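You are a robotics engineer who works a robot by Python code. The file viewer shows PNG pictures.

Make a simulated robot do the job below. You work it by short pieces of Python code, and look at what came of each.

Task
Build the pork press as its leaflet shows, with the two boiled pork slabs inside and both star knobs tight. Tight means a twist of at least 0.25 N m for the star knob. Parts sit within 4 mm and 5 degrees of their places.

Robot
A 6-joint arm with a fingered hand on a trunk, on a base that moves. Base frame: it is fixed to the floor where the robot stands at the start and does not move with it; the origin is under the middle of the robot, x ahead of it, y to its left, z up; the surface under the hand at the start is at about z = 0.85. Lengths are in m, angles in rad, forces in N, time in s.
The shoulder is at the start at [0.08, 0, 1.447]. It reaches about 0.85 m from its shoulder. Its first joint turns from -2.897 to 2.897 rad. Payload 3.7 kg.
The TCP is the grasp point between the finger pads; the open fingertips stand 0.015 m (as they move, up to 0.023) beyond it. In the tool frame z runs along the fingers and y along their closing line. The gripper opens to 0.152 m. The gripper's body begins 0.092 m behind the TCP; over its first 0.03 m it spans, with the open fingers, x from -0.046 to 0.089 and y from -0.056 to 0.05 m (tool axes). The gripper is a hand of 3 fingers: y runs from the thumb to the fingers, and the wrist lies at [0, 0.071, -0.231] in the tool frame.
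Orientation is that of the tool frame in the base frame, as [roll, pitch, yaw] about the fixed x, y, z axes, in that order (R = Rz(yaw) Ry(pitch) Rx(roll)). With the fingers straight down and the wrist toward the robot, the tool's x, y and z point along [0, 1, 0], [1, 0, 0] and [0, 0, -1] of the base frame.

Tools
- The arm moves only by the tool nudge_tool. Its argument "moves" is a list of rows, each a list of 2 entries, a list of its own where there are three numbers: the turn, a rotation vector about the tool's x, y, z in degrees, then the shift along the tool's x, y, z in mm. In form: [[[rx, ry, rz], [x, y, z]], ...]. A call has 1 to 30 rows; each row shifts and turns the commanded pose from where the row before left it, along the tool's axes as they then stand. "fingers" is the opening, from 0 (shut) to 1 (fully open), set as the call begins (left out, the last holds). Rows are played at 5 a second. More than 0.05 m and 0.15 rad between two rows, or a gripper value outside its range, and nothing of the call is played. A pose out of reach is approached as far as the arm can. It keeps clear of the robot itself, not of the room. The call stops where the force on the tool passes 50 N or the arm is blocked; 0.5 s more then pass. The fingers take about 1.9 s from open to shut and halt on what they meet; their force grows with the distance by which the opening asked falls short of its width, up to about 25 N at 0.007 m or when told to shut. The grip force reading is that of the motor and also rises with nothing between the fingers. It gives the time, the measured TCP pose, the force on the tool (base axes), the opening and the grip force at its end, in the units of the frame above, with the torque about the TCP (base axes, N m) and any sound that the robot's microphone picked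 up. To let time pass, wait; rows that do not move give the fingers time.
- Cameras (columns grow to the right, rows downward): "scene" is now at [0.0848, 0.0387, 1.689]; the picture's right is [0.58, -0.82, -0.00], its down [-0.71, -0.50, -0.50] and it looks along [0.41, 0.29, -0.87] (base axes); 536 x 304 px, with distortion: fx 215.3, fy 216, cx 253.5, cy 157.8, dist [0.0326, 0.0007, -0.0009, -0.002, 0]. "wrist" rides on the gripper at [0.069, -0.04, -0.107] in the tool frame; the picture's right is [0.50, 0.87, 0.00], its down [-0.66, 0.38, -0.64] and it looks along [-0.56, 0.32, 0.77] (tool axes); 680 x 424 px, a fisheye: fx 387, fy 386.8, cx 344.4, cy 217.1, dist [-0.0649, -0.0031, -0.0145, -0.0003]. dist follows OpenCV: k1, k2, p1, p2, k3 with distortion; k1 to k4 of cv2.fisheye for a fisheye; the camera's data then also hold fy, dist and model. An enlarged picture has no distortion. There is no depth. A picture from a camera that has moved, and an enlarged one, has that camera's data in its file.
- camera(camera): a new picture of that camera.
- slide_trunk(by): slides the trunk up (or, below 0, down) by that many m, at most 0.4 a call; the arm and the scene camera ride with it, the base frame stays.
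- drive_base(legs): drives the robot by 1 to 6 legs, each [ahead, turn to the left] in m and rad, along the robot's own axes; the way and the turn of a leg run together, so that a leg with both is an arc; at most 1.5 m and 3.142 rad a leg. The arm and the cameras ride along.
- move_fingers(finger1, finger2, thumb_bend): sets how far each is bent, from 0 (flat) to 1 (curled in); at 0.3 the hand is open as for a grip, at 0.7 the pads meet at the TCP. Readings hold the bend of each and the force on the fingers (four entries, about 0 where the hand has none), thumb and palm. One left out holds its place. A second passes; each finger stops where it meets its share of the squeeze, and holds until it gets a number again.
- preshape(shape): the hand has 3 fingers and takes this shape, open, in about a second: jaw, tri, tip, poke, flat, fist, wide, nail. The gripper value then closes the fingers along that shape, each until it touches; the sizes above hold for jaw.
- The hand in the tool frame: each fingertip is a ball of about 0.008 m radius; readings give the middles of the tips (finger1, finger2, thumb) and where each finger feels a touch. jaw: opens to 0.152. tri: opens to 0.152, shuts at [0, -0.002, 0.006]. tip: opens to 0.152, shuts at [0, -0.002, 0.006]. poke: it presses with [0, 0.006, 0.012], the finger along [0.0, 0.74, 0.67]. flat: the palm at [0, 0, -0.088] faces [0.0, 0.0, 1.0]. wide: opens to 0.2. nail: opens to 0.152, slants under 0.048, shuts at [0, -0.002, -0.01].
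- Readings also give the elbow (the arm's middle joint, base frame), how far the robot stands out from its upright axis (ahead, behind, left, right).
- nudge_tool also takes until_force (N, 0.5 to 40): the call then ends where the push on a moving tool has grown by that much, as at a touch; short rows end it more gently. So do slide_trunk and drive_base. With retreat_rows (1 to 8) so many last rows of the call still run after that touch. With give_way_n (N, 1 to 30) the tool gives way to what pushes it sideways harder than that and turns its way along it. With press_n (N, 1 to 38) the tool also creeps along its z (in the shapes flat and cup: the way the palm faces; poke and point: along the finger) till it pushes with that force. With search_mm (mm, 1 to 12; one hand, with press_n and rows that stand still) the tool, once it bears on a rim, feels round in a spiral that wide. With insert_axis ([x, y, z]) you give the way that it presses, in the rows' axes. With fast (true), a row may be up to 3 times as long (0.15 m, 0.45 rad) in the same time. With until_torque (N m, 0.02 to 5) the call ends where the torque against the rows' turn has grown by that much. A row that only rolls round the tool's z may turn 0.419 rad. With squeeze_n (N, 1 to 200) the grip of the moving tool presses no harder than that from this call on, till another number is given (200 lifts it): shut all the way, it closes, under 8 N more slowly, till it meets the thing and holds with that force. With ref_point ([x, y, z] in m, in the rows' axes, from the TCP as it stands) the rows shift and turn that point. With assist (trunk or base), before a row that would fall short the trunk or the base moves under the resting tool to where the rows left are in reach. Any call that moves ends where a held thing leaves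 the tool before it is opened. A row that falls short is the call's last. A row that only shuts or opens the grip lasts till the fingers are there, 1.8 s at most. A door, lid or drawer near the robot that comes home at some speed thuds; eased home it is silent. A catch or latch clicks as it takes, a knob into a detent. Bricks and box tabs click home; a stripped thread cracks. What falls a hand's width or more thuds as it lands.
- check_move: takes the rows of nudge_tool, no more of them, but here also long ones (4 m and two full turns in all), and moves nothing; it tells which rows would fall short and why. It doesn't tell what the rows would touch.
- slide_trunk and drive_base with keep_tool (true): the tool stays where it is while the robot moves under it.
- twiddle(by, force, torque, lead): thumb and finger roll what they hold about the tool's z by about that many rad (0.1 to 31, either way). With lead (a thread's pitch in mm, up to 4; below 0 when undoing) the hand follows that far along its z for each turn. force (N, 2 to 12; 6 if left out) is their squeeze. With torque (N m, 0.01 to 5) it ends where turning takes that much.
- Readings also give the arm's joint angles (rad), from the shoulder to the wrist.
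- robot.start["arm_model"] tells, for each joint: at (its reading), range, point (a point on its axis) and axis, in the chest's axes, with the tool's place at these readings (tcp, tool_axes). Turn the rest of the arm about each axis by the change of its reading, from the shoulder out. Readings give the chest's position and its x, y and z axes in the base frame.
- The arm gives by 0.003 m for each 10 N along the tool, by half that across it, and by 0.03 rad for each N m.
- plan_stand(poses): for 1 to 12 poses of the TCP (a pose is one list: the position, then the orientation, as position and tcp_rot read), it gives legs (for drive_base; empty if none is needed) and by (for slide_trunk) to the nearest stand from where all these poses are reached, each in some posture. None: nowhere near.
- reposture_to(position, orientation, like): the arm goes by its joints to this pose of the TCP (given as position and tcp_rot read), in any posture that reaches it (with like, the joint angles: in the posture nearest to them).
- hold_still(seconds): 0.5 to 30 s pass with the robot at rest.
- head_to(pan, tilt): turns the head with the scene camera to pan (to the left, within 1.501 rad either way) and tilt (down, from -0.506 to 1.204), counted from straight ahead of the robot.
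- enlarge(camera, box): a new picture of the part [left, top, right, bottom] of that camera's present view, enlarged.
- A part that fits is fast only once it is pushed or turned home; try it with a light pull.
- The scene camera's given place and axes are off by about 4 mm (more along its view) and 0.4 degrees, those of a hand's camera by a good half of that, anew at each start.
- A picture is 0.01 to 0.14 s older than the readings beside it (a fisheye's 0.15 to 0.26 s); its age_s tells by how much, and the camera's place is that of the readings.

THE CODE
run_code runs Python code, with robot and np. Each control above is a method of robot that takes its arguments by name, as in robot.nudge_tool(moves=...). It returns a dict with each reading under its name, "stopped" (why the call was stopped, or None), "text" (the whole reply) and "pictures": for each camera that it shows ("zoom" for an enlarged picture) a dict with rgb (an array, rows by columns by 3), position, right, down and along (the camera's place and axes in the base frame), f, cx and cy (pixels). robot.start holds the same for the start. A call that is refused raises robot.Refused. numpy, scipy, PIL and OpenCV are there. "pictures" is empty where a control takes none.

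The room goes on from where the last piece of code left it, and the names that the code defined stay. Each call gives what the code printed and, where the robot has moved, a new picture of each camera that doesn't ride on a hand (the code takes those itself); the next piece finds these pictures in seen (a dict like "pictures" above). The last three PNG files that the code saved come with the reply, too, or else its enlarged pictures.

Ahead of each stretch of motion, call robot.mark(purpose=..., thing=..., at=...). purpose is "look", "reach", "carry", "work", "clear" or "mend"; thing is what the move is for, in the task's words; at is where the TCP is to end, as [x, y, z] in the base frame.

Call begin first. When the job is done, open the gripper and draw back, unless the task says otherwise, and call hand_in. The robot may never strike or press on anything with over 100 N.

Request:
begin()

```text
The code runs in /workdir/runs/start0.
clock: 0.0
position: [0.5232, -0.1146, 0.9231]
tcp_rot: [-3.141, 0.0, 1.573]
ft_force: [0.3, 0.0, 0.7]
ft_torque: [0.03, 0.06, -0.02]
finger_gap: 0.1518
grasp_force: 0.1
shape: jaw
bend: [0.3, 0.3, 0.3]
finger forces: [0.0, 0.0, 0.0, 0.0, 0.0, 0.1]
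fingertips: [[0.0727, 0.042, 0.006], [-0.0737, 0.042, 0.0064], [0.0002, -0.084, 0.0061]]
joint angles: [0.222, 0.859, 0.0, 0.471, -0.157, -2.011, -0.239]
elbow: [0.3532, -0.0608, 1.2513]
trunk travel left (down, up): [-0.807, 0.033]
robot x, y, heading: [-0.0011, -0.0033, -0.002]
stands out: [0.65, 0.268, 0.304, 0.304]
chest position: [0.0018, 0.0008, 1.4476]
chest axes: [[1.0, 0.0, 0.0], [0.0, 1.0, 0.0], [0.0, 0.0, 1.0]]
head pan, tilt: [0.616, 1.051]
at 0 s; pictures: scene
```

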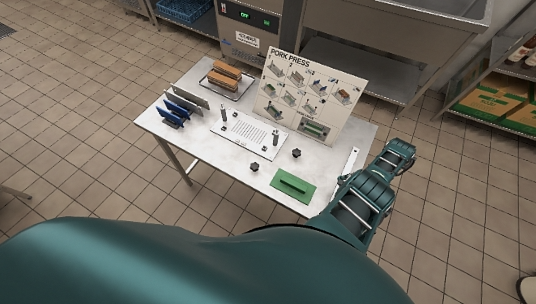

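```python
from PIL import Image
import cv2, json
print({k:v for k,v in robot.start.items() if k not in('pictures','text')})
def save(p,name):
    Image.fromarray(np.asarray(p['rgb']).astype(np.uint8)).save(name)
def zoom(cam,box,name=None):
    r=robot.enlarge(camera=cam,box=box)
    p=r['pictures']['zoom']
    if name: save(p,name)
    return p
z1=zoom('scene',[250,40,375,150],'z1.png')
print({k:v for k,v in z1.items() if k!='rgb'},z1['rgb'].shape)
z2=zoom('scene',[140,50,260,140],'z2.png')
z3=zoom('scene',[200,100,370,215],'z3.png')
```

```text
{'stopped': None, 'clock': 0.0, 'position': [0.5232, -0.1146, 0.9231], 'tcp_rot': [-3.141, 0.0, 1.573], 'ft_force': [0.3, 0.0, 0.7], 'ft_torque': [0.03, 0.06, -0.02], 'finger_gap': 0.1518, 'grasp_force': 0.1, 'shape': 'jaw', 'bend': [0.3, 0.3, 0.3], 'finger forces': [0.0, 0.0, 0.0, 0.0, 0.0, 0.1], 'fingertips': [[0.0727, 0.042, 0.006], [-0.0737, 0.042, 0.0064], [0.0002, -0.084, 0.0061]], 'joint angles': [0.222, 0.859, 0.0, 0.471, -0.157, -2.011, -0.239], 'elbow': [0.3532, -0.0608, 1.2513], 'trunk travel left (down, up)': [-0.807, 0.033], 'robot x, y, heading': [-0.0011, -0.0033, -0.002], 'stands out': [0.65, 0.268, 0.304, 0.304], 'chest position': [0.0018, 0.0008, 1.4476], 'chest axes': [[1.0, 0.0, 0.0], [0.0, 1.0, 0.0], [0.0, 0.0, 1.0]], 'head pan, tilt': [0.616, 1.051], 'arm_model': {'at': [0.22201, 0.85818, 0.0, 0.47072, -0.15708, -2.0101, -0.23841], 'range': [[-2.86234, 2.86234], [-1.15192, 2.16421], [0.0, 0.0], [0.03491, 2.56563], [-2.86234, 2.86234], [-2.00713, 0.95993], [-3.00197, 3.00197]], 'point': [[0.0799, 0.0001, 0.0983], [0.0799, 0.0001, 0.0001], [0.1555, -0.017, -0.0669], [0.3542, -0.0618, -0.1966], [0.4253, -0.0779, -0.2507], [0.5939, -0.1159, -0.2933], [0.5489, -0.1159, -0.3469]], 'axis': [[0.0, 0.0, -1.0], [-0.2201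, -0.9755, 0.0], [0.0, 0.0, 0.0], [-0.2201, -0.9755, 0.0], [0.9471, -0.2137, -0.2396], [-0.1809, -0.9717, 0.1518], [-0.6428, -0.0001, -0.766]], 'slides': [False, False, False, False, False, False, False], 'tcp': [0.5232, -0.1159, -0.5239], 'tool_axes': [[0.0, 1.0, -0.0001], [1.0, 0.0, 0.0], [0.0, -0.0001, -1.0]]}}
{'position': array([0.0848, 0.0387, 1.689 ]), 'right': array([ 5.778e-01, -8.161e-01, -1.000e-04]), 'down': array([-0.708 , -0.5012, -0.4975]), 'along': array([ 0.406 ,  0.2875, -0.8675]), 'f': 607.7, 'cx': 102.5, 'cy': 327.8, 'age_s': 0.082} (306, 536, 3)
at 0 s; pictures: z1.png, z2.png, z3.png
```

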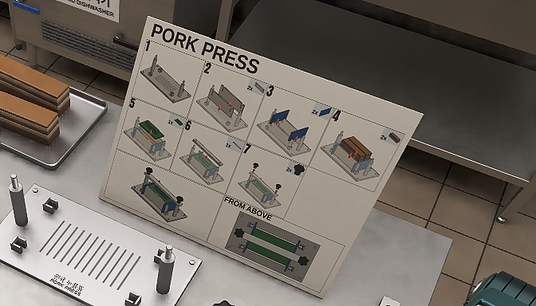

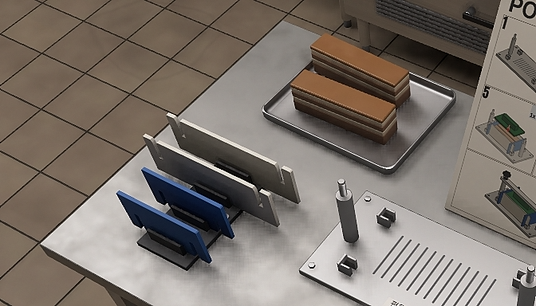

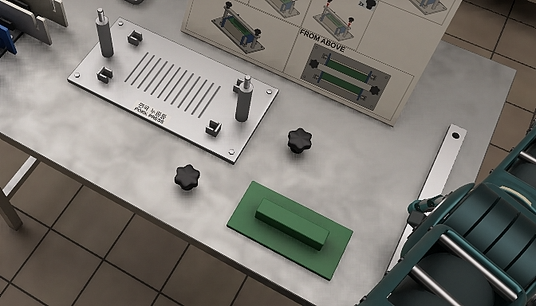

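```python
import numpy as np
def mosaic(ps,name,cols=2,scale=1.5):
    ims=[np.asarray(p['rgb']) for p in ps]
    h=max(i.shape[0] for i in ims); w=max(i.shape[1] for i in ims)
    rows=(len(ims)+cols-1)//cols
    M=np.zeros((rows*h,cols*w,3),np.uint8)
    for k,i in enumerate(ims):
        M[(k//cols)*h:(k//cols)*h+i.shape[0],(k%cols)*w:(k%cols)*w+i.shape[1]]=i
    M=cv2.resize(M,None,fx=scale,fy=scale,interpolation=cv2.INTER_CUBIC)
    Image.fromarray(M).save(name)
a=zoom('scene',[262,52,312,92]);b=zoom('scene',[290,62,340,102]);c=zoom('scene',[315,75,365,115]);d=zoom('scene',[255,75,305,115])
print(a['f'],a['rgb'].shape)
mosaic([a,b,c,d],'m1.png')
a=zoom('scene',[280,85,330,125]);b=zoom('scene',[252,95,302,130]);c=zoom('scene',[290,110,340,145]);
mosaic([a,b,c],'m2.png')
```

```text
1678.3 (306, 536, 3)
at 0 s; pictures: m1.png, m2.png
```

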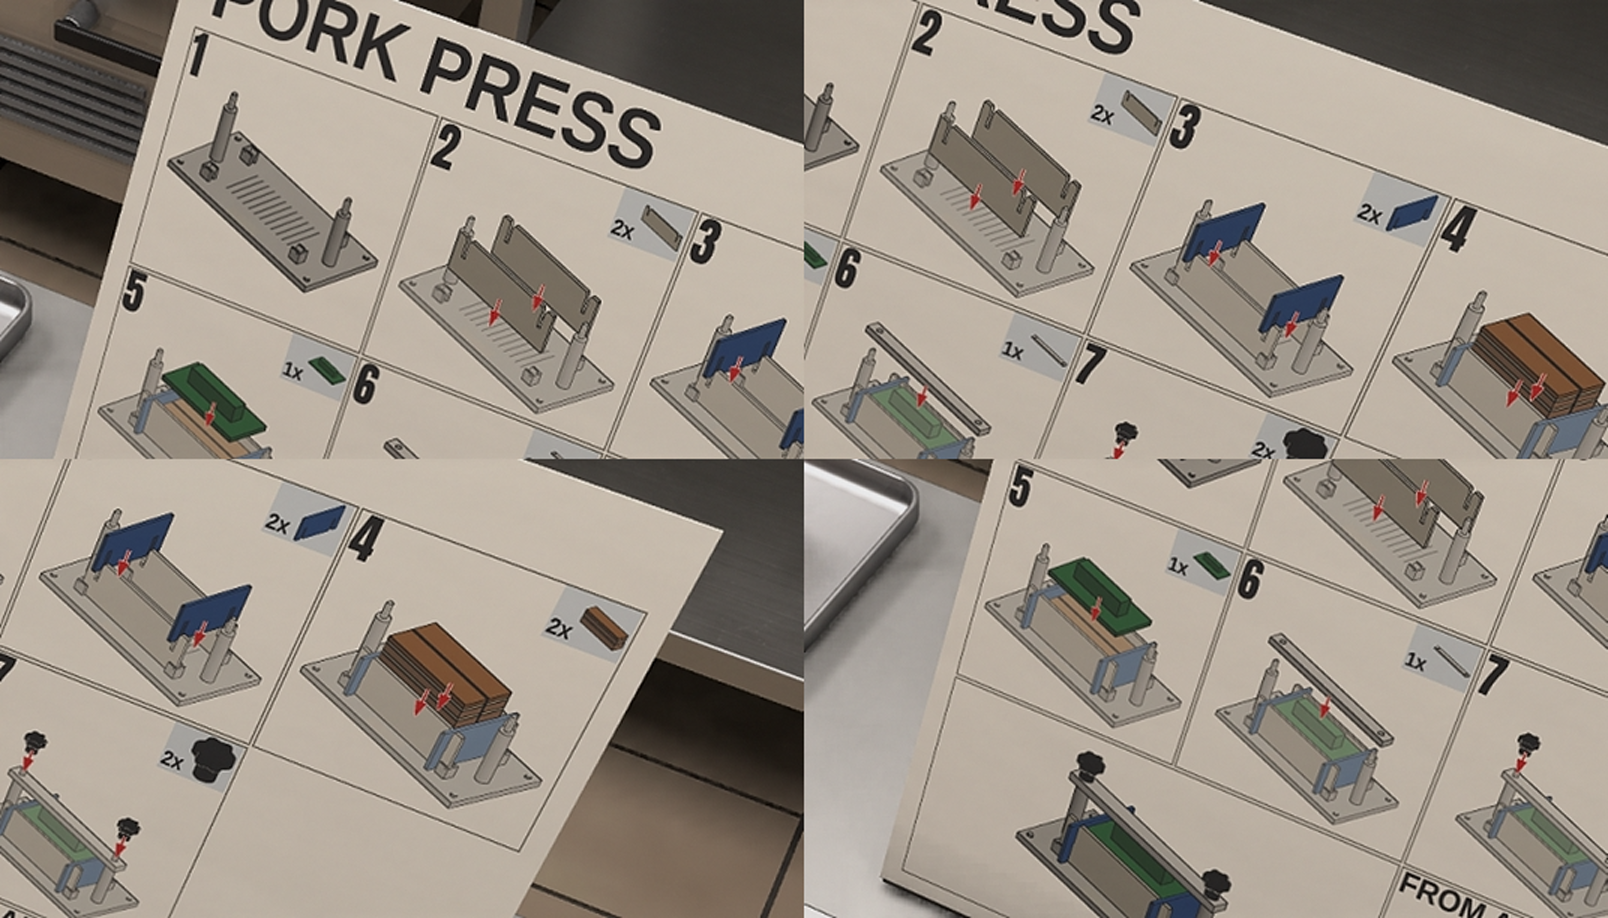

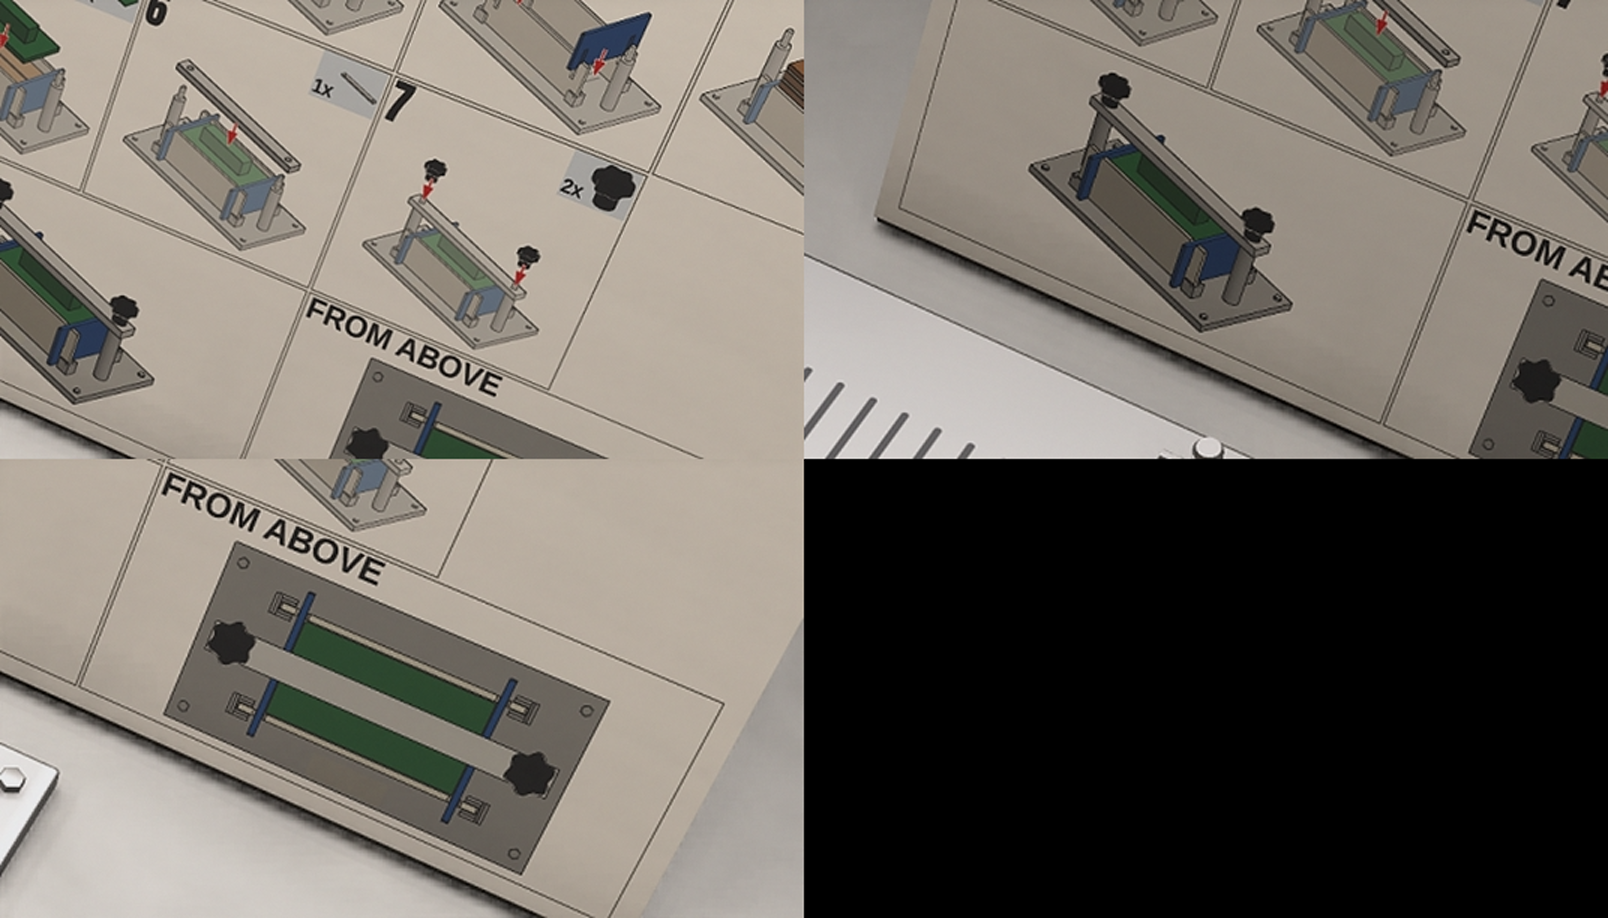

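```python
w0=robot.camera(camera='wrist')['pictures']['wrist']
print({k:v for k,v in w0.items() if k!='rgb'})
save(w0,'w0.png')
Z={}
Z['walls']=zoom('scene',[150,80,215,132]);Z['pork']=zoom('scene',[195,55,260,105]);Z['baseL']=zoom('scene',[205,98,260,145]);Z['baseR']=zoom('scene',[245,122,300,165])
mosaic([Z['walls'],Z['pork'],Z['baseL'],Z['baseR']],'m1.png')
Z['knobs']=zoom('scene',[245,140,310,180]);Z['lid']=zoom('scene',[265,163,325,210]);Z['bar']=zoom('scene',[320,140,380,200])
mosaic([Z['knobs'],Z['lid'],Z['bar']],'m2.png')
```

```text
{'position': array([ 0.4838, -0.0456,  1.029 ]), 'right': array([0.8652, 0.5015, 0.    ]), 'down': array([ 0.3836, -0.662 ,  0.6438]), 'along': array([ 0.323 , -0.557 , -0.7651]), 'f': 387.0, 'cx': 344.4, 'cy': 217.1, 'fy': 386.8, 'dist': array([-0.0649, -0.0031, -0.0145, -0.0003]), 'model': 'fisheye', 'age_s': 0.2}
at 0 s; pictures: w0.png, m1.png, m2.png
```

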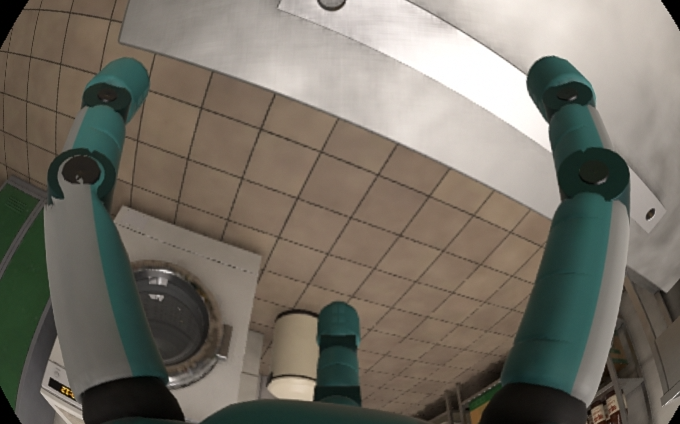

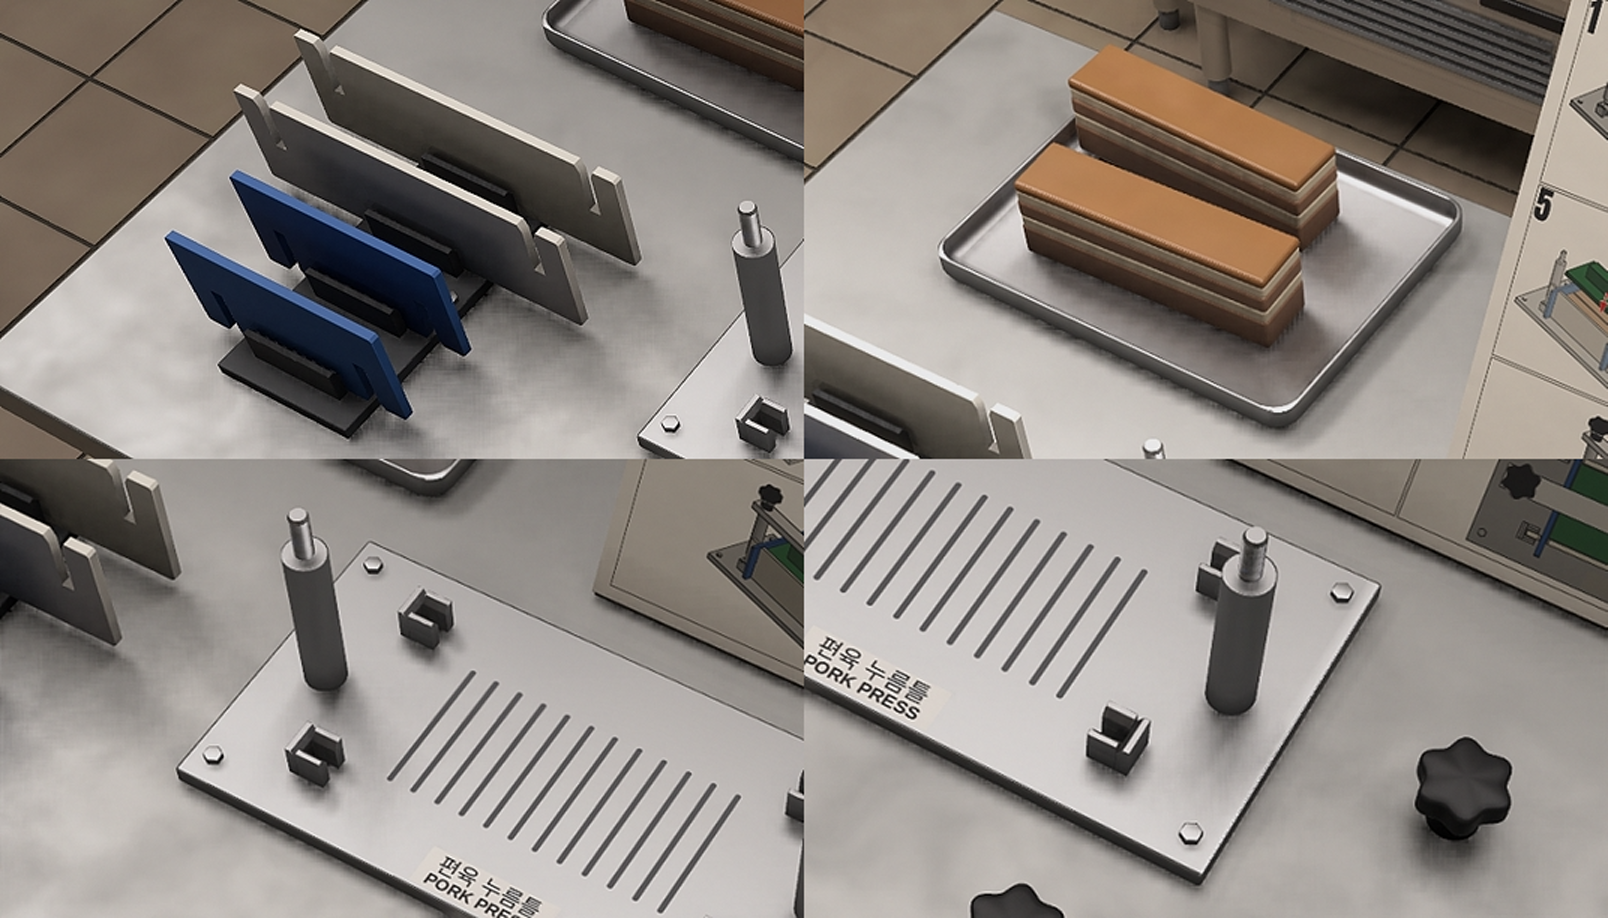

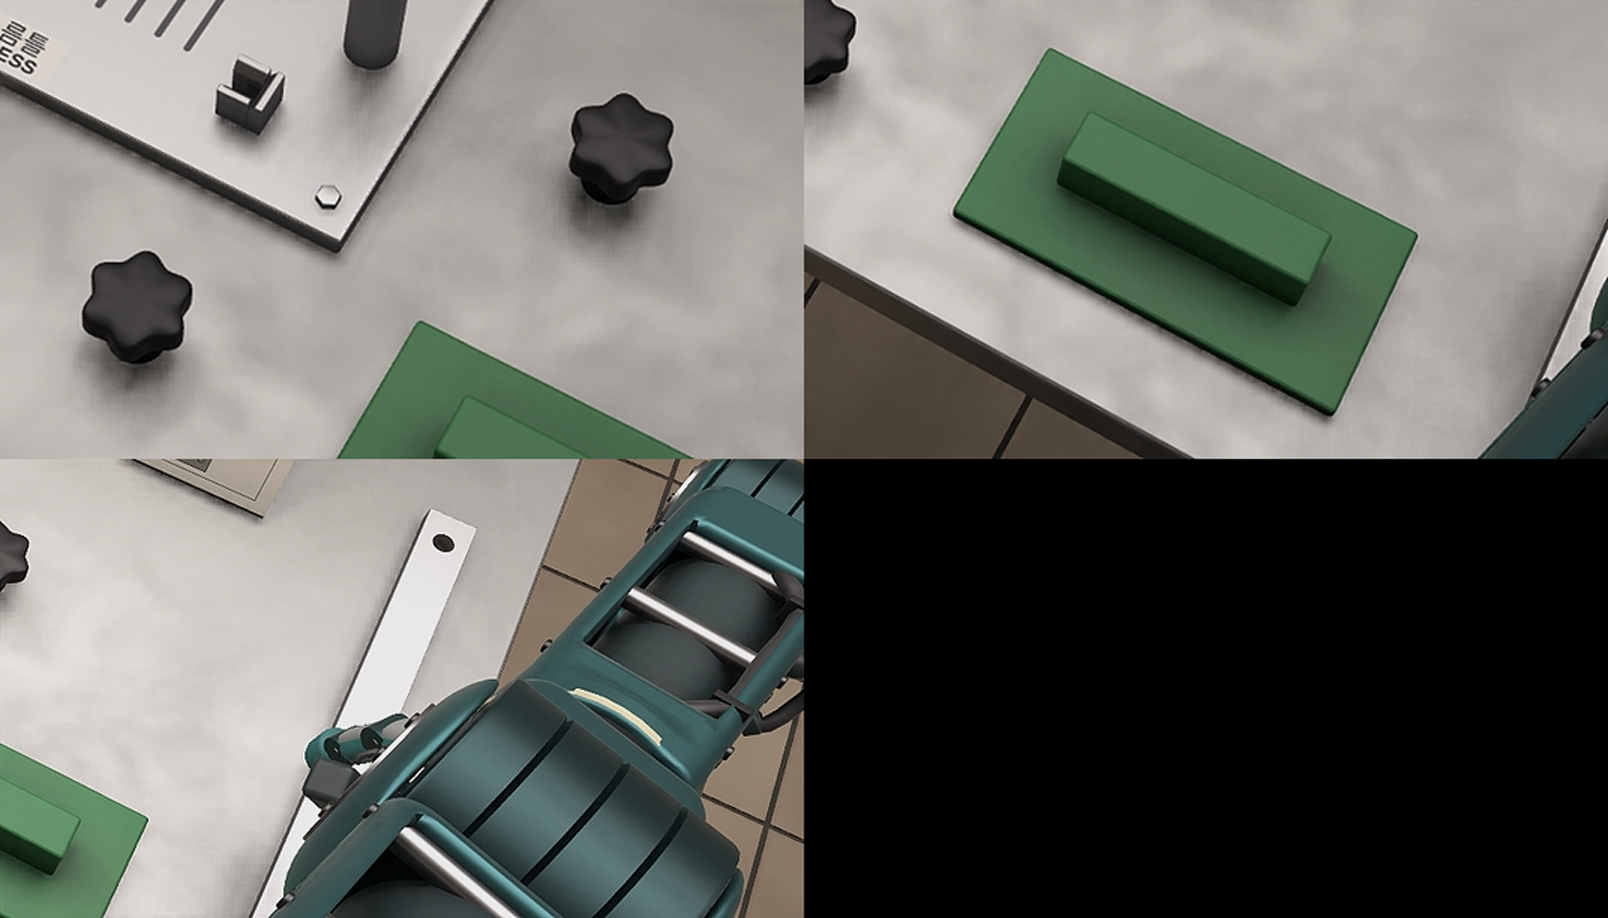

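```python
def ray(p,u,v):
    x=(u-p['cx'])/p['f']; y=(v-p['cy'])/p.get('fy',p['f'])
    if p.get('model')=='fisheye':
        q=cv2.fisheye.undistortPoints(np.array([[[u,v]]],float),np.array([[p['f'],0,p['cx']],[0,p['fy'],p['cy']],[0,0,1]]),np.array(p['dist'],float))[0,0]; x,y=q
    elif p.get('dist') is not None:
        q=cv2.undistortPoints(np.array([[[u,v]]],float),np.array([[p['f'],0,p['cx']],[0,p.get('fy',p['f']),p['cy']],[0,0,1]]),np.array(p['dist'],float))[0,0]; x,y=q
    d=x*np.array(p['right'])+y*np.array(p['down'])+np.array(p['along'])
    return np.array(p['position'],float),d/np.linalg.norm(d)
def onz(p,u,v,z):
    o,d=ray(p,u,v); return o+d*(z-o[2])/d[2]
def proj(p,X):
    X=np.atleast_2d(np.array(X,float))-np.array(p['position'])
    c=np.stack([X@p['right'],X@p['down'],X@p['along']],1)
    K=np.array([[p['f'],0,p['cx']],[0,p.get('fy',p['f']),p['cy']],[0,0,1]])
    if p.get('model')=='fisheye':
        return cv2.fisheye.projectPoints(c[None],np.zeros(3),np.zeros(3),K,np.array(p['dist'],float))[0][0]
    D=np.array(p['dist'],float) if p.get('dist') is not None else np.zeros(5)
    return cv2.projectPoints(c,np.zeros(3),np.zeros(3),K,D)[0][:,0]
np.set_printoptions(precision=4,suppress=True,linewidth=160)
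def mz(k,U,V,z,col=0,row=0):
    return onz(Z[k],(U+.5)/1.5-.5-536*col,(V+.5)/1.5-.5-306*row,z)
S0=robot.start['pictures']['scene']
for n,(u,v) in dict(tl=(133,121),tfl=(206,56),tfr=(378,124)).items(): print(n,onz(S0,u,v,.85))
print('base corners',mz('baseL',178,771,.858,0,1),mz('baseL',369,542,.858,0,1),mz('baseR',1381,584,.858,1,1),mz('baseR',1201,874,.858,1,1))
print('post feet',mz('baseL',325,672,.858,0,1),mz('baseR',1231,693,.858,1,1))
print('lid',[mz('lid',u,v,.858,1,0) for u,v in[(1048,48),(954,211),(1333,409),(1418,236)]])
print('knobs',mz('knobs',137,300,.885),mz('knobs',622,138,.885))
print('bar',mz('bar',443,543,.858,0,1), onz(w0,331,2,.858),onz(w0,651,214,.858))
print('walls bottom right',[mz('walls',u,v,.856) for u,v in[(408,417),(466,355),(582,324),(637,265)]])
print('pork',[mz('pork',u,v,.853,1,0) for u,v in[(1028,250),(1270,347),(1304,303)]])
print('leaflet',onz(z1,100,199,.85),onz(z1,320,298,.85))
```

```text
tl [0.3054 0.9182 0.85  ]
tfl [0.8904 0.9614 0.85  ]
tfr [ 0.9835 -0.0706  0.85  ]
base corners [0.4779 0.5742 0.858 ] [0.6488 0.5911 0.858 ] [0.678  0.2532 0.858 ] [0.5083 0.2385 0.858 ]
post feet [0.5676 0.5548 0.858 ] [0.5908 0.2763 0.858 ]
lid [array([0.4963, 0.1954, 0.858 ]), array([0.4075, 0.1868, 0.858 ]), array([0.4238, 0.0152, 0.858 ]), array([0.5107, 0.0214, 0.858 ])]
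knobs [0.4308 0.2785 0.885 ] [0.5937 0.1683 0.885 ]
bar [ 0.7677 -0.0399  0.858 ] [ 0.4901 -0.068   0.858 ] [ 0.7662 -0.0445  0.858 ]
walls bottom right [array([0.4174, 0.6878, 0.856 ]), array([0.4673, 0.6921, 0.856 ]), array([0.5213, 0.6544, 0.856 ]), array([0.5723, 0.6581, 0.856 ])]
pork [array([0.7244, 0.7992, 0.853 ]), array([0.7443, 0.6308, 0.853 ]), array([0.7844, 0.6366, 0.853 ])]
leaflet [0.6944 0.4759 0.85  ] [0.7291 0.0586 0.85  ]
at 0 s; pictures: none, as the robot has not moved
```

```python
from scipy.spatial.transform import Rotation as Rot
from scipy.optimize import least_squares
AM=robot.start['arm_model']
q0=np.array(AM['at']); AP=np.array(AM['point']); AA=np.array(AM['axis']); RG=np.array(AM['range'])
T0p=np.array(AM['tcp']); T0R=np.array(AM['tool_axes']).T
IDX=[0,1,3,4,5,6]
def rod(a,t):
    K=np.array([[0,-a[2],a[1]],[a[2],0,-a[0]],[-a[1],a[0],0]]); return np.eye(3)+np.sin(t)*K+(1-np.cos(t))*K@K
AAn=[a/np.linalg.norm(a) if np.linalg.norm(a)>0 else a for a in AA]
def fk(q,full=False):
    R=np.eye(3); t=np.zeros(3); pts=[];axs=[]
    for i in IDX:
        pts.append(R@AP[i]+t); axs.append(R@AAn[i])
        Ri=rod(AAn[i],q[i]-q0[i]); ti=AP[i]-Ri@AP[i]
        t=R@ti+t; R=R@Ri
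    p=R@T0p+t; Rt=R@T0R
    return (p,Rt,np.array(pts),np.array(axs)) if full else (p,Rt)
def ik(p,R,q,it=40):
    q=np.array(q,float)
    for _ in range(it):
        pp,RR,pts,axs=fk(q,True)
        e=np.r_[p-pp,Rot.from_matrix(R@RR.T).as_rotvec()*.3]
        if np.linalg.norm(e)<2e-5: break
        J=np.array([np.r_[np.cross(a,pp-c),a*.3] for a,c in zip(axs,pts)]).T
        dq=J.T@np.linalg.solve(J@J.T+1e-5*np.eye(6),e)
        m=np.abs(dq).max()
        if m>.4: dq*=.4/m
        q[IDX]+=dq; q=np.clip(q,RG[:,0],RG[:,1])
    return q,np.linalg.norm(e)
def Rdown(yaw):  # yaw (deg): heading of the tool's +y (thumb -> fingers)
    a=np.radians(yaw); y=np.array([np.cos(a),np.sin(a),0]); z=np.array([0,0,-1.]); return np.array([np.cross(y,z),y,z]).T
print(Rdown(0))
z=np.zeros(7); print(fk(z,True))
for dz in(-0.50,-0.40,-0.30,-0.2):
  print('dz',dz)
  for r in(0.4,0.5,0.55,0.6,0.65,0.7,0.75):
    s=''
    q=q0.copy()
    for yaw in range(0,181,15):
        best=None
        for qs in (q,[0,.5,0,1,.8,-1.4,-1.5],[0,.5,0,1,-.8,-1.4,1.5],[0,.5,0,1,0,-.8,2.8],[0,.5,0,1,0,-.8,-2.8]):
            qq,e=ik(np.array([r,0,dz]),Rdown(yaw),qs)
            if e<1e-3: best=qq;break
        if best is not None: q=best; s+='#'
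        else: s+='.'
    print(r,s,q)
```

```text
[[-0.  1.  0.]
 [ 1.  0.  0.]
 [ 0.  0. -1.]]
(array([ 0.174 ,  0.    , -0.8251]), array([[ 0.0001,  0.766 ,  0.6428],
       [ 1.    ,  0.    , -0.0001],
       [-0.0001,  0.6428, -0.766 ]]), array([[ 0.0799,  0.0001,  0.0983],
       [ 0.0799,  0.0001,  0.0001],
       [ 0.1149,  0.0001, -0.3413],
       [ 0.0799,  0.    , -0.425 ],
       [ 0.0799,  0.0001, -0.603 ],
       [ 0.0799,  0.0001, -0.673 ]]), array([[ 0.    ,  0.    , -1.    ],
       [ 0.0001, -1.    ,  0.    ],
       [ 0.0001, -1.    , -0.    ],
       [-0.    , -0.    , -1.    ],
       [ 0.    , -1.    ,  0.0001],
       [ 0.    , -0.0002, -1.    ]]))
dz -0.5
0.4 ......######. [-0.0722 -0.1054  0.      2.092  -0.2192 -1.3222 -2.8271]
0.5 .....#######. [-0.0517  0.1789  0.      1.755  -0.2093 -1.2666 -2.8347]
0.55 ....########. [-0.0452  0.3235  0.      1.5441 -0.21   -1.2005 -2.8264]
0.6 .....#######. [-0.0402  0.48    0.      1.2889 -0.2159 -1.1029 -2.8088]
0.65 ........####. [-0.0362  0.6688  0.      0.9465 -0.2338 -0.9524 -2.7734]
0.7 ............. [ 0.222   0.8582  0.      0.4707 -0.1571 -2.0101 -0.2384]
0.75 ............. [ 0.222   0.8582  0.      0.4707 -0.1571 -2.0101 -0.2384]
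dz -0.4
0.4 ........####. [-0.0722  0.0452  0.      2.3579 -0.2151 -1.7291 -2.9163]
0.5 .......#####. [-0.0517  0.2954  0.      1.9984 -0.1998 -1.6192 -2.908 ]
0.55 .......#####. [-0.0452  0.4202  0.      1.7893 -0.1957 -1.5355 -2.8964]
0.6 .....#######. [-0.0402  0.5524  0.      1.551  -0.1944 -1.4307 -2.8799]
0.65 ......######. [-0.0362  0.7019  0.      1.2646 -0.1974 -1.2957 -2.8563]
0.7 .........###. [-0.0329  0.8967  0.      0.8687 -0.2113 -1.098  -2.8158]
0.75 ............. [ 0.222   0.8582  0.      0.4707 -0.1571 -2.0101 -0.2384]
dz -0.3
0.4 ............. [ 0.222   0.8582  0.      0.4707 -0.1571 -2.0101 -0.2384]
0.5 ..........##. [-0.0517  0.5041  0.      2.135  -0.2157 -1.9572 -2.9806]
0.55 ........####. [-0.0452  0.5996  0.      1.9214 -0.203  -1.841  -2.9582]
0.6 .......#####. [-0.0402  0.706   0.      1.6854 -0.1944 -1.7132 -2.9353]
0.65 .....#######. [-0.0362  0.8292  0.      1.4125 -0.1899 -1.5657 -2.9096]
0.7 ........####. [-0.0329  0.9853  0.      1.0662 -0.1914 -1.3785 -2.8761]
0.75 ...........#. [-0.0302  1.3001  0.      0.3584 -0.2227 -0.9931 -2.7923]
dz -0.2
0.4 ............. [ 0.222   0.8582  0.      0.4707 -0.1571 -2.0101 -0.2384]
0.5 ............. [ 0.222   0.8582  0.      0.4707 -0.1571 -2.0101 -0.2384]
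0.55 ............. [ 0.222   0.8582  0.      0.4707 -0.1571 -2.0101 -0.2384]
0.6 .........###. [-0.0402  0.9175  0.      1.707  -0.2067 -1.9417 -2.9832]
0.65 .......#####. [-0.0362  1.018   0.      1.4356 -0.194  -1.7738 -2.9501]
0.7 .......#####. [-0.0329  1.1536  0.      1.0949 -0.1879 -1.572  -2.9134]
0.75 ...........#. [-0.0302  1.4141  0.      0.477  -0.1983 -1.2207 -2.8465]
at 0 s; pictures: none, as the robot has not moved
```

```python
def rpy(R): return Rot.from_matrix(R).as_euler('xyz').tolist()
def pose(p,yaw): return list(map(float,p))+rpy(Rdown(yaw))
for nm,ps in dict(pork=[pose([.80,.72,.89],124.8)],pork2=[pose([.80,.72,.89],184.8)],far=[pose([.9,.4,.89],124.8)],far2=[pose([1.0,.1,.89],124.8)],
   walls=[pose([.565,.77,.92],124.8),pose([.41,.76,.92],124.8),pose([.63,.42,.92],124.8),pose([.59,.31,.92],34.8)],
   all=[pose([.565,.77,.92],124.8),pose([.41,.76,.92],124.8),pose([.63,.42,.92],124.8),pose([.80,.72,.89],184.8)]).items():
    try:
        r=robot.plan_stand(poses=ps); print(nm,r['text'])
    except Exception as e: print(nm,e)
a=zoom('scene',[120,110,330,240],'z1.png')
```

```text
pork legs: [[0.0, 0.951], [0.6452, 0.0], [0.0, -0.951]]
by: -0.1
pork2 legs: [[0.0, 0.785], [0.5303, 0.0], [0.0, -0.785]]
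by: -0.2
far legs: [[0.0, 0.541], [0.4373, 0.0], [0.0, -0.541]]
by: -0.2
far2 legs: [[0.0, 0.541], [0.4373, 0.0], [0.0, -0.541]]
by: -0.3
walls legs: None
by: None
all legs: None
by: None
at 0 s; pictures: scene, z1.png
```

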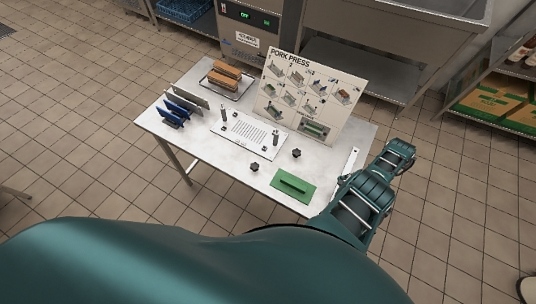

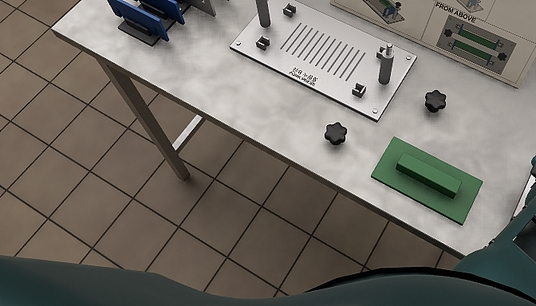

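```python
def show(p,name,scale=2.5,grid=25,crop=None,over=None):
    im=np.asarray(p['rgb']); x0=y0=0
    if crop: x0,y0,x1,y1=crop; im=im[y0:y1,x0:x1]
    M=cv2.resize(im,None,fx=scale,fy=scale,interpolation=cv2.INTER_CUBIC).copy()
    T=lambda u,v:(int(round(((u-x0+.5)*scale-.5)*16)),int(round(((v-y0+.5)*scale-.5)*16)))
    if over is not None:
        for seg in over:
            seg=np.asarray(seg)
            if len(seg)==1: cv2.circle(M,T(*proj(p,seg)[0]),3*16,(255,0,0),1,cv2.LINE_AA,4); continue
            P=np.concatenate([np.linspace(a,b,6) for a,b in zip(seg[:-1],seg[1:])])
            if ((P-p['position'])@p['along']).min()<.01: continue
            uv=proj(p,P)
            if np.abs(uv).max()>5000: continue
            cv2.polylines(M,[np.array([T(*x) for x in uv],np.int32)],False,(255,0,0),1,cv2.LINE_AA,4)
    Image.fromarray(M).save(name)
    return M
def px(U,V,scale=2.5,crop=(0,0)): return (U+.5)/scale-.5+crop[0],(V+.5)/scale-.5+crop[1]
show(Z['walls'],'a.png',3); show(Z['pork'],'b.png',3); show(Z['baseL'],'c.png',3)
```

```text
at 0 s; pictures: a.png, b.png, c.png
```

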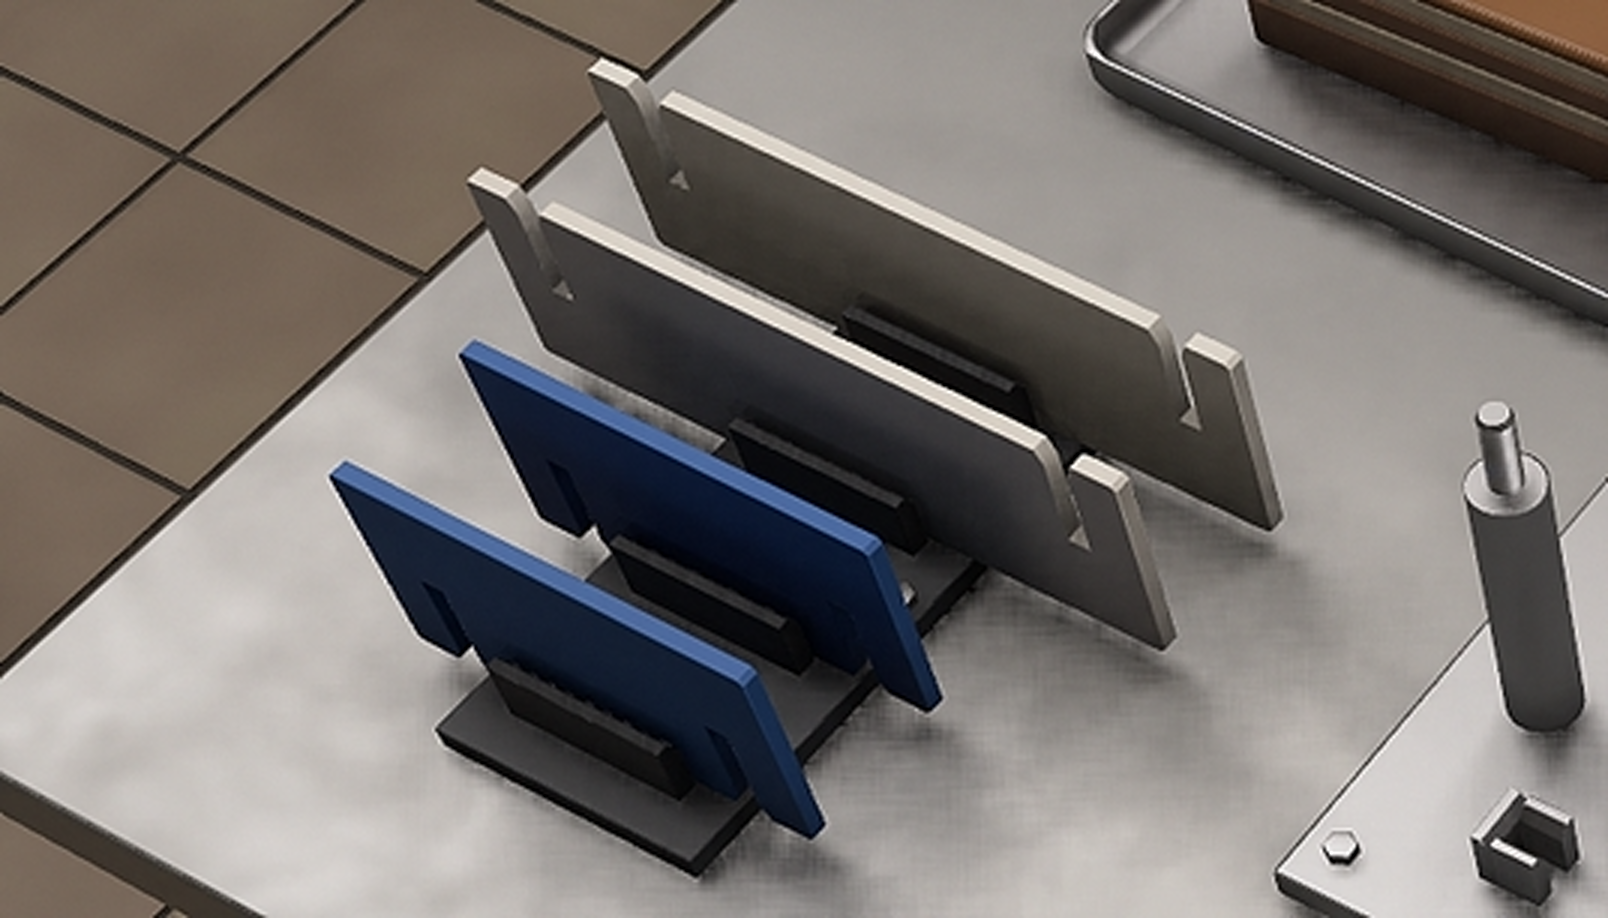

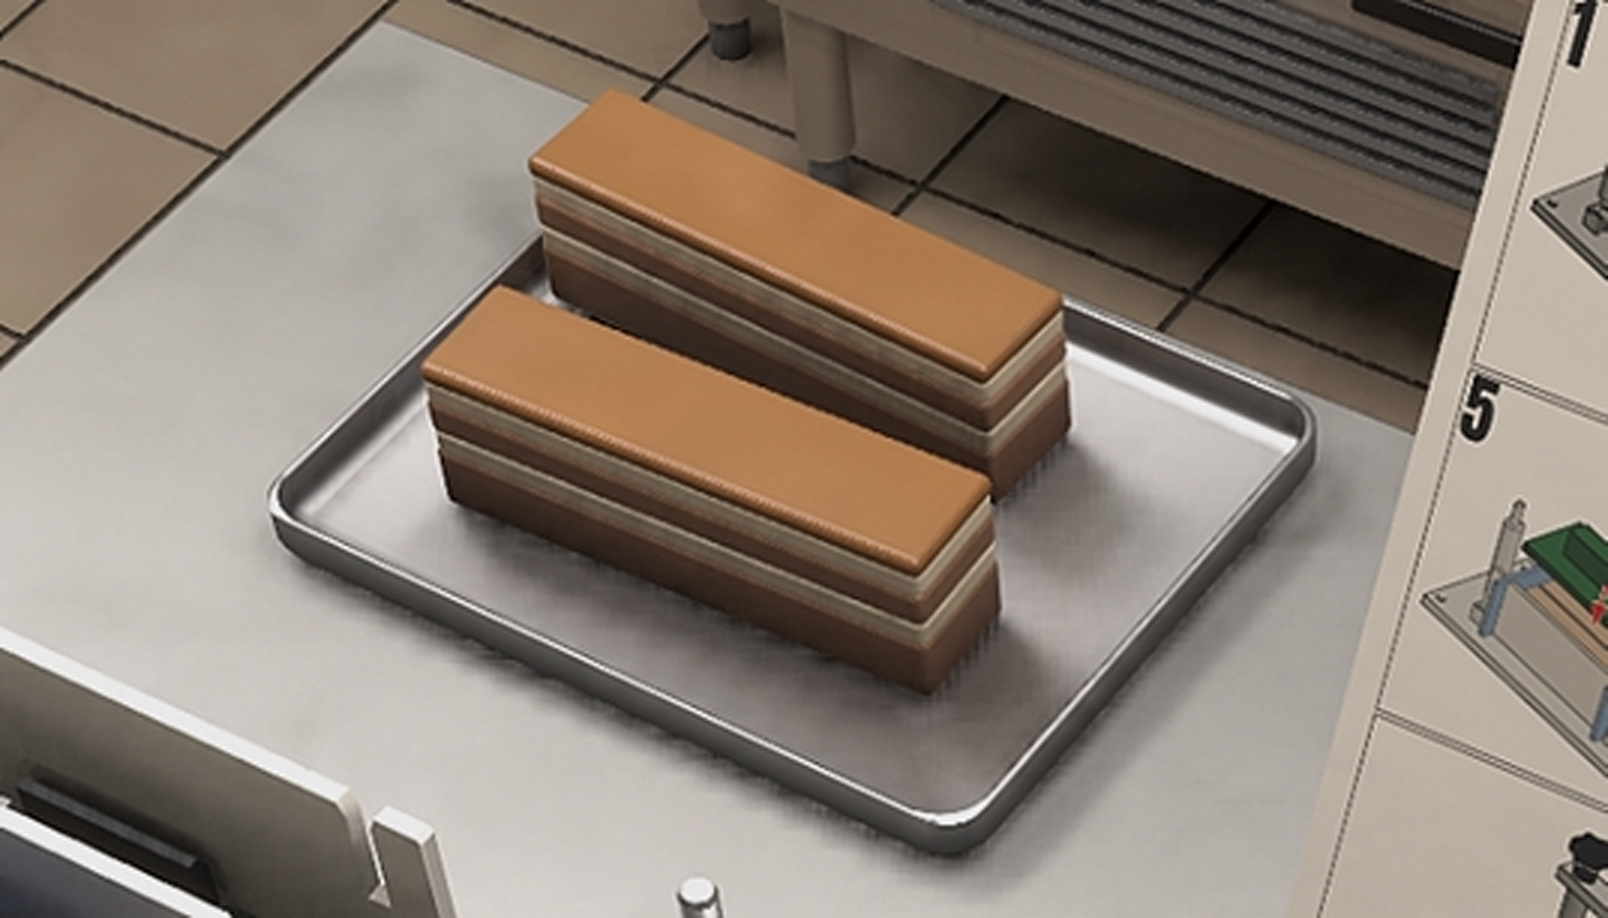

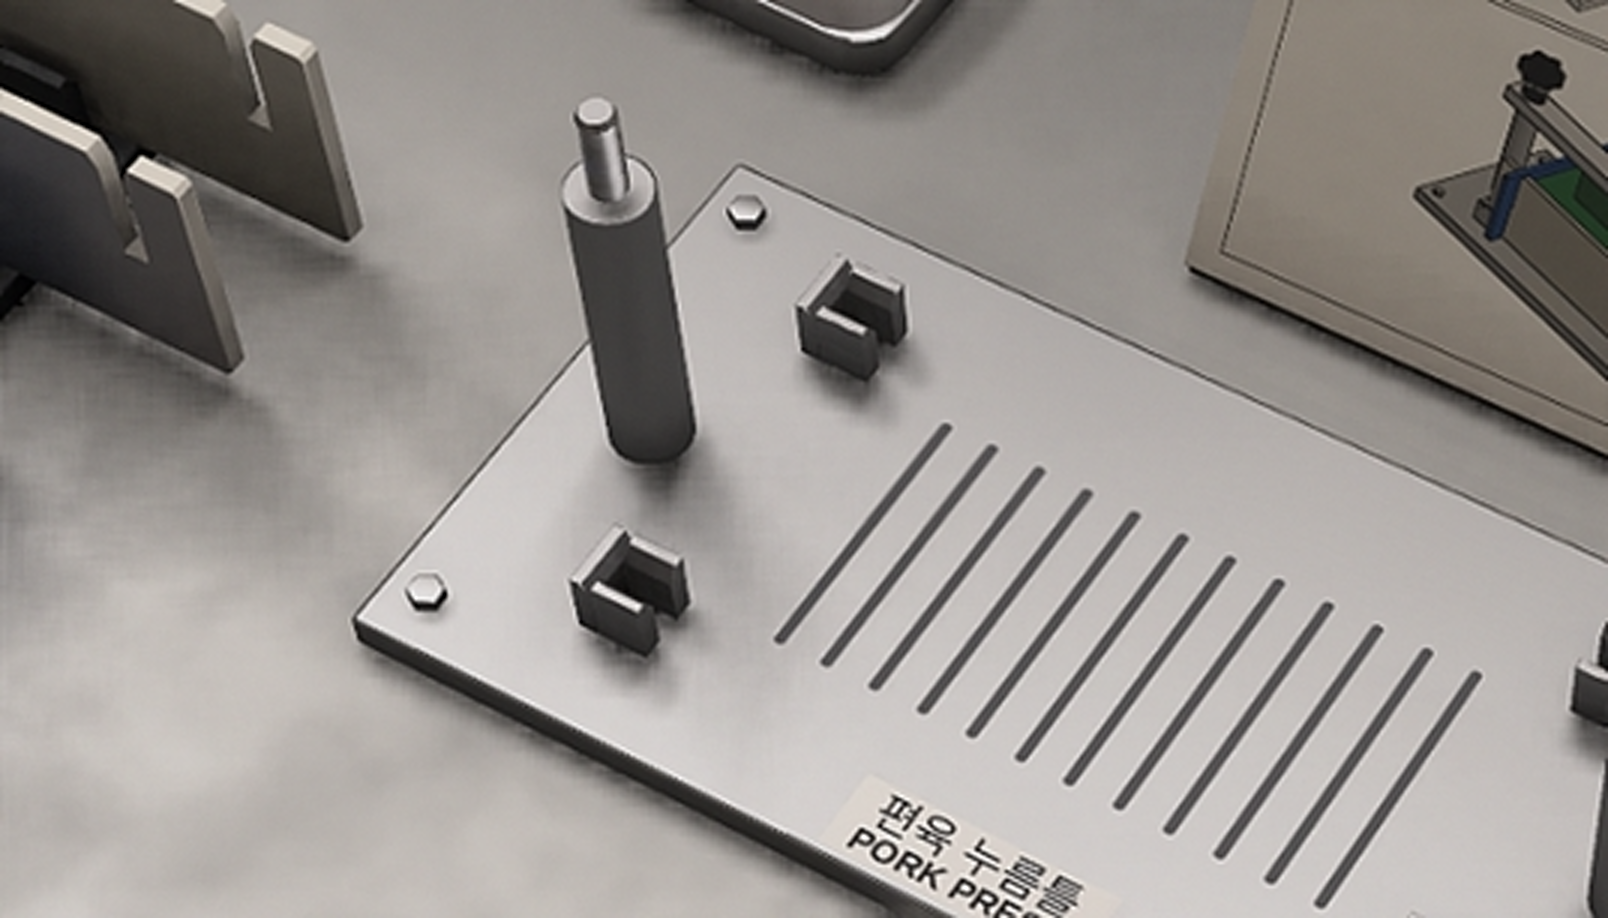

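```python
def vert(p,b,t,zb,s=3):
    B=onz(p,*px(*b,s),zb); o,d=ray(p,*px(*t,s))
    k=((B[:2]-o[:2])@d[:2])/(d[:2]@d[:2]); T=o+k*d
    return B,T
TH=np.radians(4.8); BC=np.array([.579,.415])
def tf(P): 
    d=np.array(P)[:2]-BC; return np.array([d[0]*np.cos(TH)+d[1]*np.sin(TH),-d[0]*np.sin(TH)+d[1]*np.cos(TH),P[2]])
W=Z['walls']
for n,b,t in[('L1',(1271,530),(1229,364)),('L2',(1164,650),(1114,487)),('B1',(929,712),(869,553)),('B2',(813,839),(743,686))]:
    B,T=vert(W,b,t,.856); print(n,tf(B),tf(T))
for n,t in[('L1l',(589,72)),('L2l',(468,181)),('L2 right far',(1130,474)),('L2 slot R',(1032,447)),('L2 slot R2',(1070,466)),('B1l',(460,355)),('B2l',(331,476)),('B2 right far',(757,672))]:
    print(n,tf(onz(W,*px(*t,3),.927)))
P=Z['pork']
B,T=vert(P,(931,695),(918,566),.853); print('pork',tf(B),tf(T))
h=T[2]
print([tf(onz(P,*px(*t,3),h)) for t in[(421,367),(500,284),(992,479),(918,566)]])
print([tf(onz(P,*px(*t,3),h)) for t in[(527,160),(608,88),(1063,296),(984,373)]])
C=Z['baseL']
B,T=vert(C,(652,428),(610,188),.858); print('post',tf(B),tf(T))
B,T=vert(C,(652,428),(596,112),.858); print('stud',tf(B),tf(T))
B,T=vert(C,(646,656),(640,612),.858); print('clip',tf(B),tf(T))
B,T=vert(C,(360,639),(355,619),.85); print('base',tf(B),tf(T))
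print('clip foot',[tf(onz(C,*px(*t,3),.858)) for t in[(646,656),(579,621),(690,607),(868,380),(803,348),(908,330)]])
L=Z['lid']
B,T=vert(L,(1297-804,306),(1308-804,282),.858,1.5); print('handle',tf(B),tf(T))
print([tf(onz(L,*px(t[0]-804,t[1],1.5),T[2])) for t in[(1089,111),(1062,158),(1308,282),(1331,233)]])
```

```text
L1 [0.0133 0.2438 0.856 ] [0.0134 0.2436 0.9215]
L2 [-0.038   0.2432  0.856 ] [-0.038   0.2433  0.9217]
B1 [-0.0891  0.286   0.856 ] [-0.0885  0.2856  0.9205]
B2 [-0.1399  0.2852  0.856 ] [-0.14    0.2852  0.9199]
L1l [0.0083 0.4642 0.927 ]
L2l [-0.0422  0.4641  0.927 ]
L2 right far [-0.0356  0.2384  0.927 ]
L2 slot R [-0.0412  0.2667  0.927 ]
L2 slot R2 [-0.0414  0.2538  0.927 ]
B1l [-0.0932  0.4207  0.927 ]
B2l [-0.1435  0.4203  0.927 ]
B2 right far [-0.1382  0.2794  0.927 ]
pork [0.1823 0.2015 0.853 ] [0.1824 0.2015 0.9007]
[array([0.1781, 0.3707, 0.9007]), array([0.219 , 0.3722, 0.9007]), array([0.2225, 0.2026, 0.9007]), array([0.1824, 0.2015, 0.9007])]
[array([0.2686, 0.3983, 0.9007]), array([0.3087, 0.3969, 0.9007]), array([0.2987, 0.2265, 0.9007]), array([0.2588, 0.2285, 0.9007])]
post [0.0001 0.1396 0.858 ] [0.0003 0.1395 0.9443]
stud [0.0001 0.1396 0.858 ] [0.0002 0.1396 0.9692]
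clip [-0.0594  0.1008  0.858 ] [-0.059   0.1003  0.8753]
base [-0.0864  0.1685  0.85  ] [-0.0862  0.1684  0.858 ]
clip foot [array([-0.0594,  0.1008,  0.858 ]), array([-0.059 ,  0.1209,  0.858 ]), array([-0.0416,  0.0999,  0.858 ]), array([0.0408, 0.1013, 0.858 ]), array([0.0413, 0.1212, 0.858 ]), array([0.0598, 0.1014, 0.858 ])]
handle [-0.1553 -0.3552  0.858 ] [-0.1552 -0.3542  0.884 ]
[array([-0.1318, -0.2441,  0.884 ]), array([-0.1569, -0.2442,  0.884 ]), array([-0.1552, -0.3542,  0.884 ]), array([-0.131 , -0.3538,  0.884 ])]
at 0 s; pictures: none, as the robot has not moved
```

```python
def ikall(p,R):
    for qs in ([0,.3,0,1.6,-.8,-1.5,-2],[0,.3,0,1.6,.8,-1.5,2],[0,.6,0,.9,0,-1.9,0],[0,0,0,1.6,-.2,-1.1,-2.8],[0,0,0,1.6,.2,-1.1,2.8]):
        qs=np.array(qs,float); qs[0]=-np.arctan2(p[1],p[0]-.08)
        q,e=ik(p,R,qs,25)
        if e<3e-4: return q
print('yaw rel 0..180 step 7.5')
for dz in(-0.57,-0.52,-0.47,-0.42):
  print('dz',dz)
  for r in(0.25,0.3,0.35,0.4,0.45,0.5,0.55,0.6):
    ok=[y for y in np.arange(0,181,5) if ikall(np.array([.08+r,0,dz]),Rdown(y)) is not None]
    print('  r',r,(min(ok),max(ok),len(ok)) if ok else None)
```

```text
yaw rel 0..180 step 7.5
dz -0.57
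  r 0.25 (np.int64(75), np.int64(175), 21)
  r 0.3 (np.int64(75), np.int64(170), 20)
  r 0.35 (np.int64(65), np.int64(170), 22)
  r 0.4 (np.int64(50), np.int64(170), 25)
  r 0.45 (np.int64(45), np.int64(170), 26)
  r 0.5 (np.int64(95), np.int64(170), 16)
  r 0.55 (np.int64(135), np.int64(175), 9)
  r 0.6 None
dz -0.52
  r 0.25 (np.int64(90), np.int64(170), 17)
  r 0.3 (np.int64(90), np.int64(170), 17)
  r 0.35 (np.int64(85), np.int64(170), 18)
  r 0.4 (np.int64(75), np.int64(170), 20)
  r 0.45 (np.int64(55), np.int64(170), 24)
  r 0.5 (np.int64(65), np.int64(170), 22)
  r 0.55 (np.int64(110), np.int64(170), 13)
  r 0.6 (np.int64(165), np.int64(175), 3)
dz -0.47
  r 0.25 (np.int64(105), np.int64(170), 14)
  r 0.3 (np.int64(100), np.int64(170), 15)
  r 0.35 (np.int64(95), np.int64(170), 16)
  r 0.4 (np.int64(90), np.int64(170), 17)
  r 0.45 (np.int64(80), np.int64(170), 19)
  r 0.5 (np.int64(40), np.int64(170), 27)
  r 0.55 (np.int64(90), np.int64(170), 17)
  r 0.6 (np.int64(130), np.int64(170), 9)
dz -0.42
  r 0.25 (np.int64(120), np.int64(170), 11)
  r 0.3 (np.int64(115), np.int64(170), 12)
  r 0.35 (np.int64(110), np.int64(170), 13)
  r 0.4 (np.int64(105), np.int64(170), 14)
  r 0.45 (np.int64(95), np.int64(170), 16)
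  r 0.5 (np.int64(80), np.int64(170), 19)
  r 0.55 (np.int64(75), np.int64(170), 20)
  r 0.6 (np.int64(115), np.int64(170), 12)
at 0 s; pictures: none, as the robot has not moved
```

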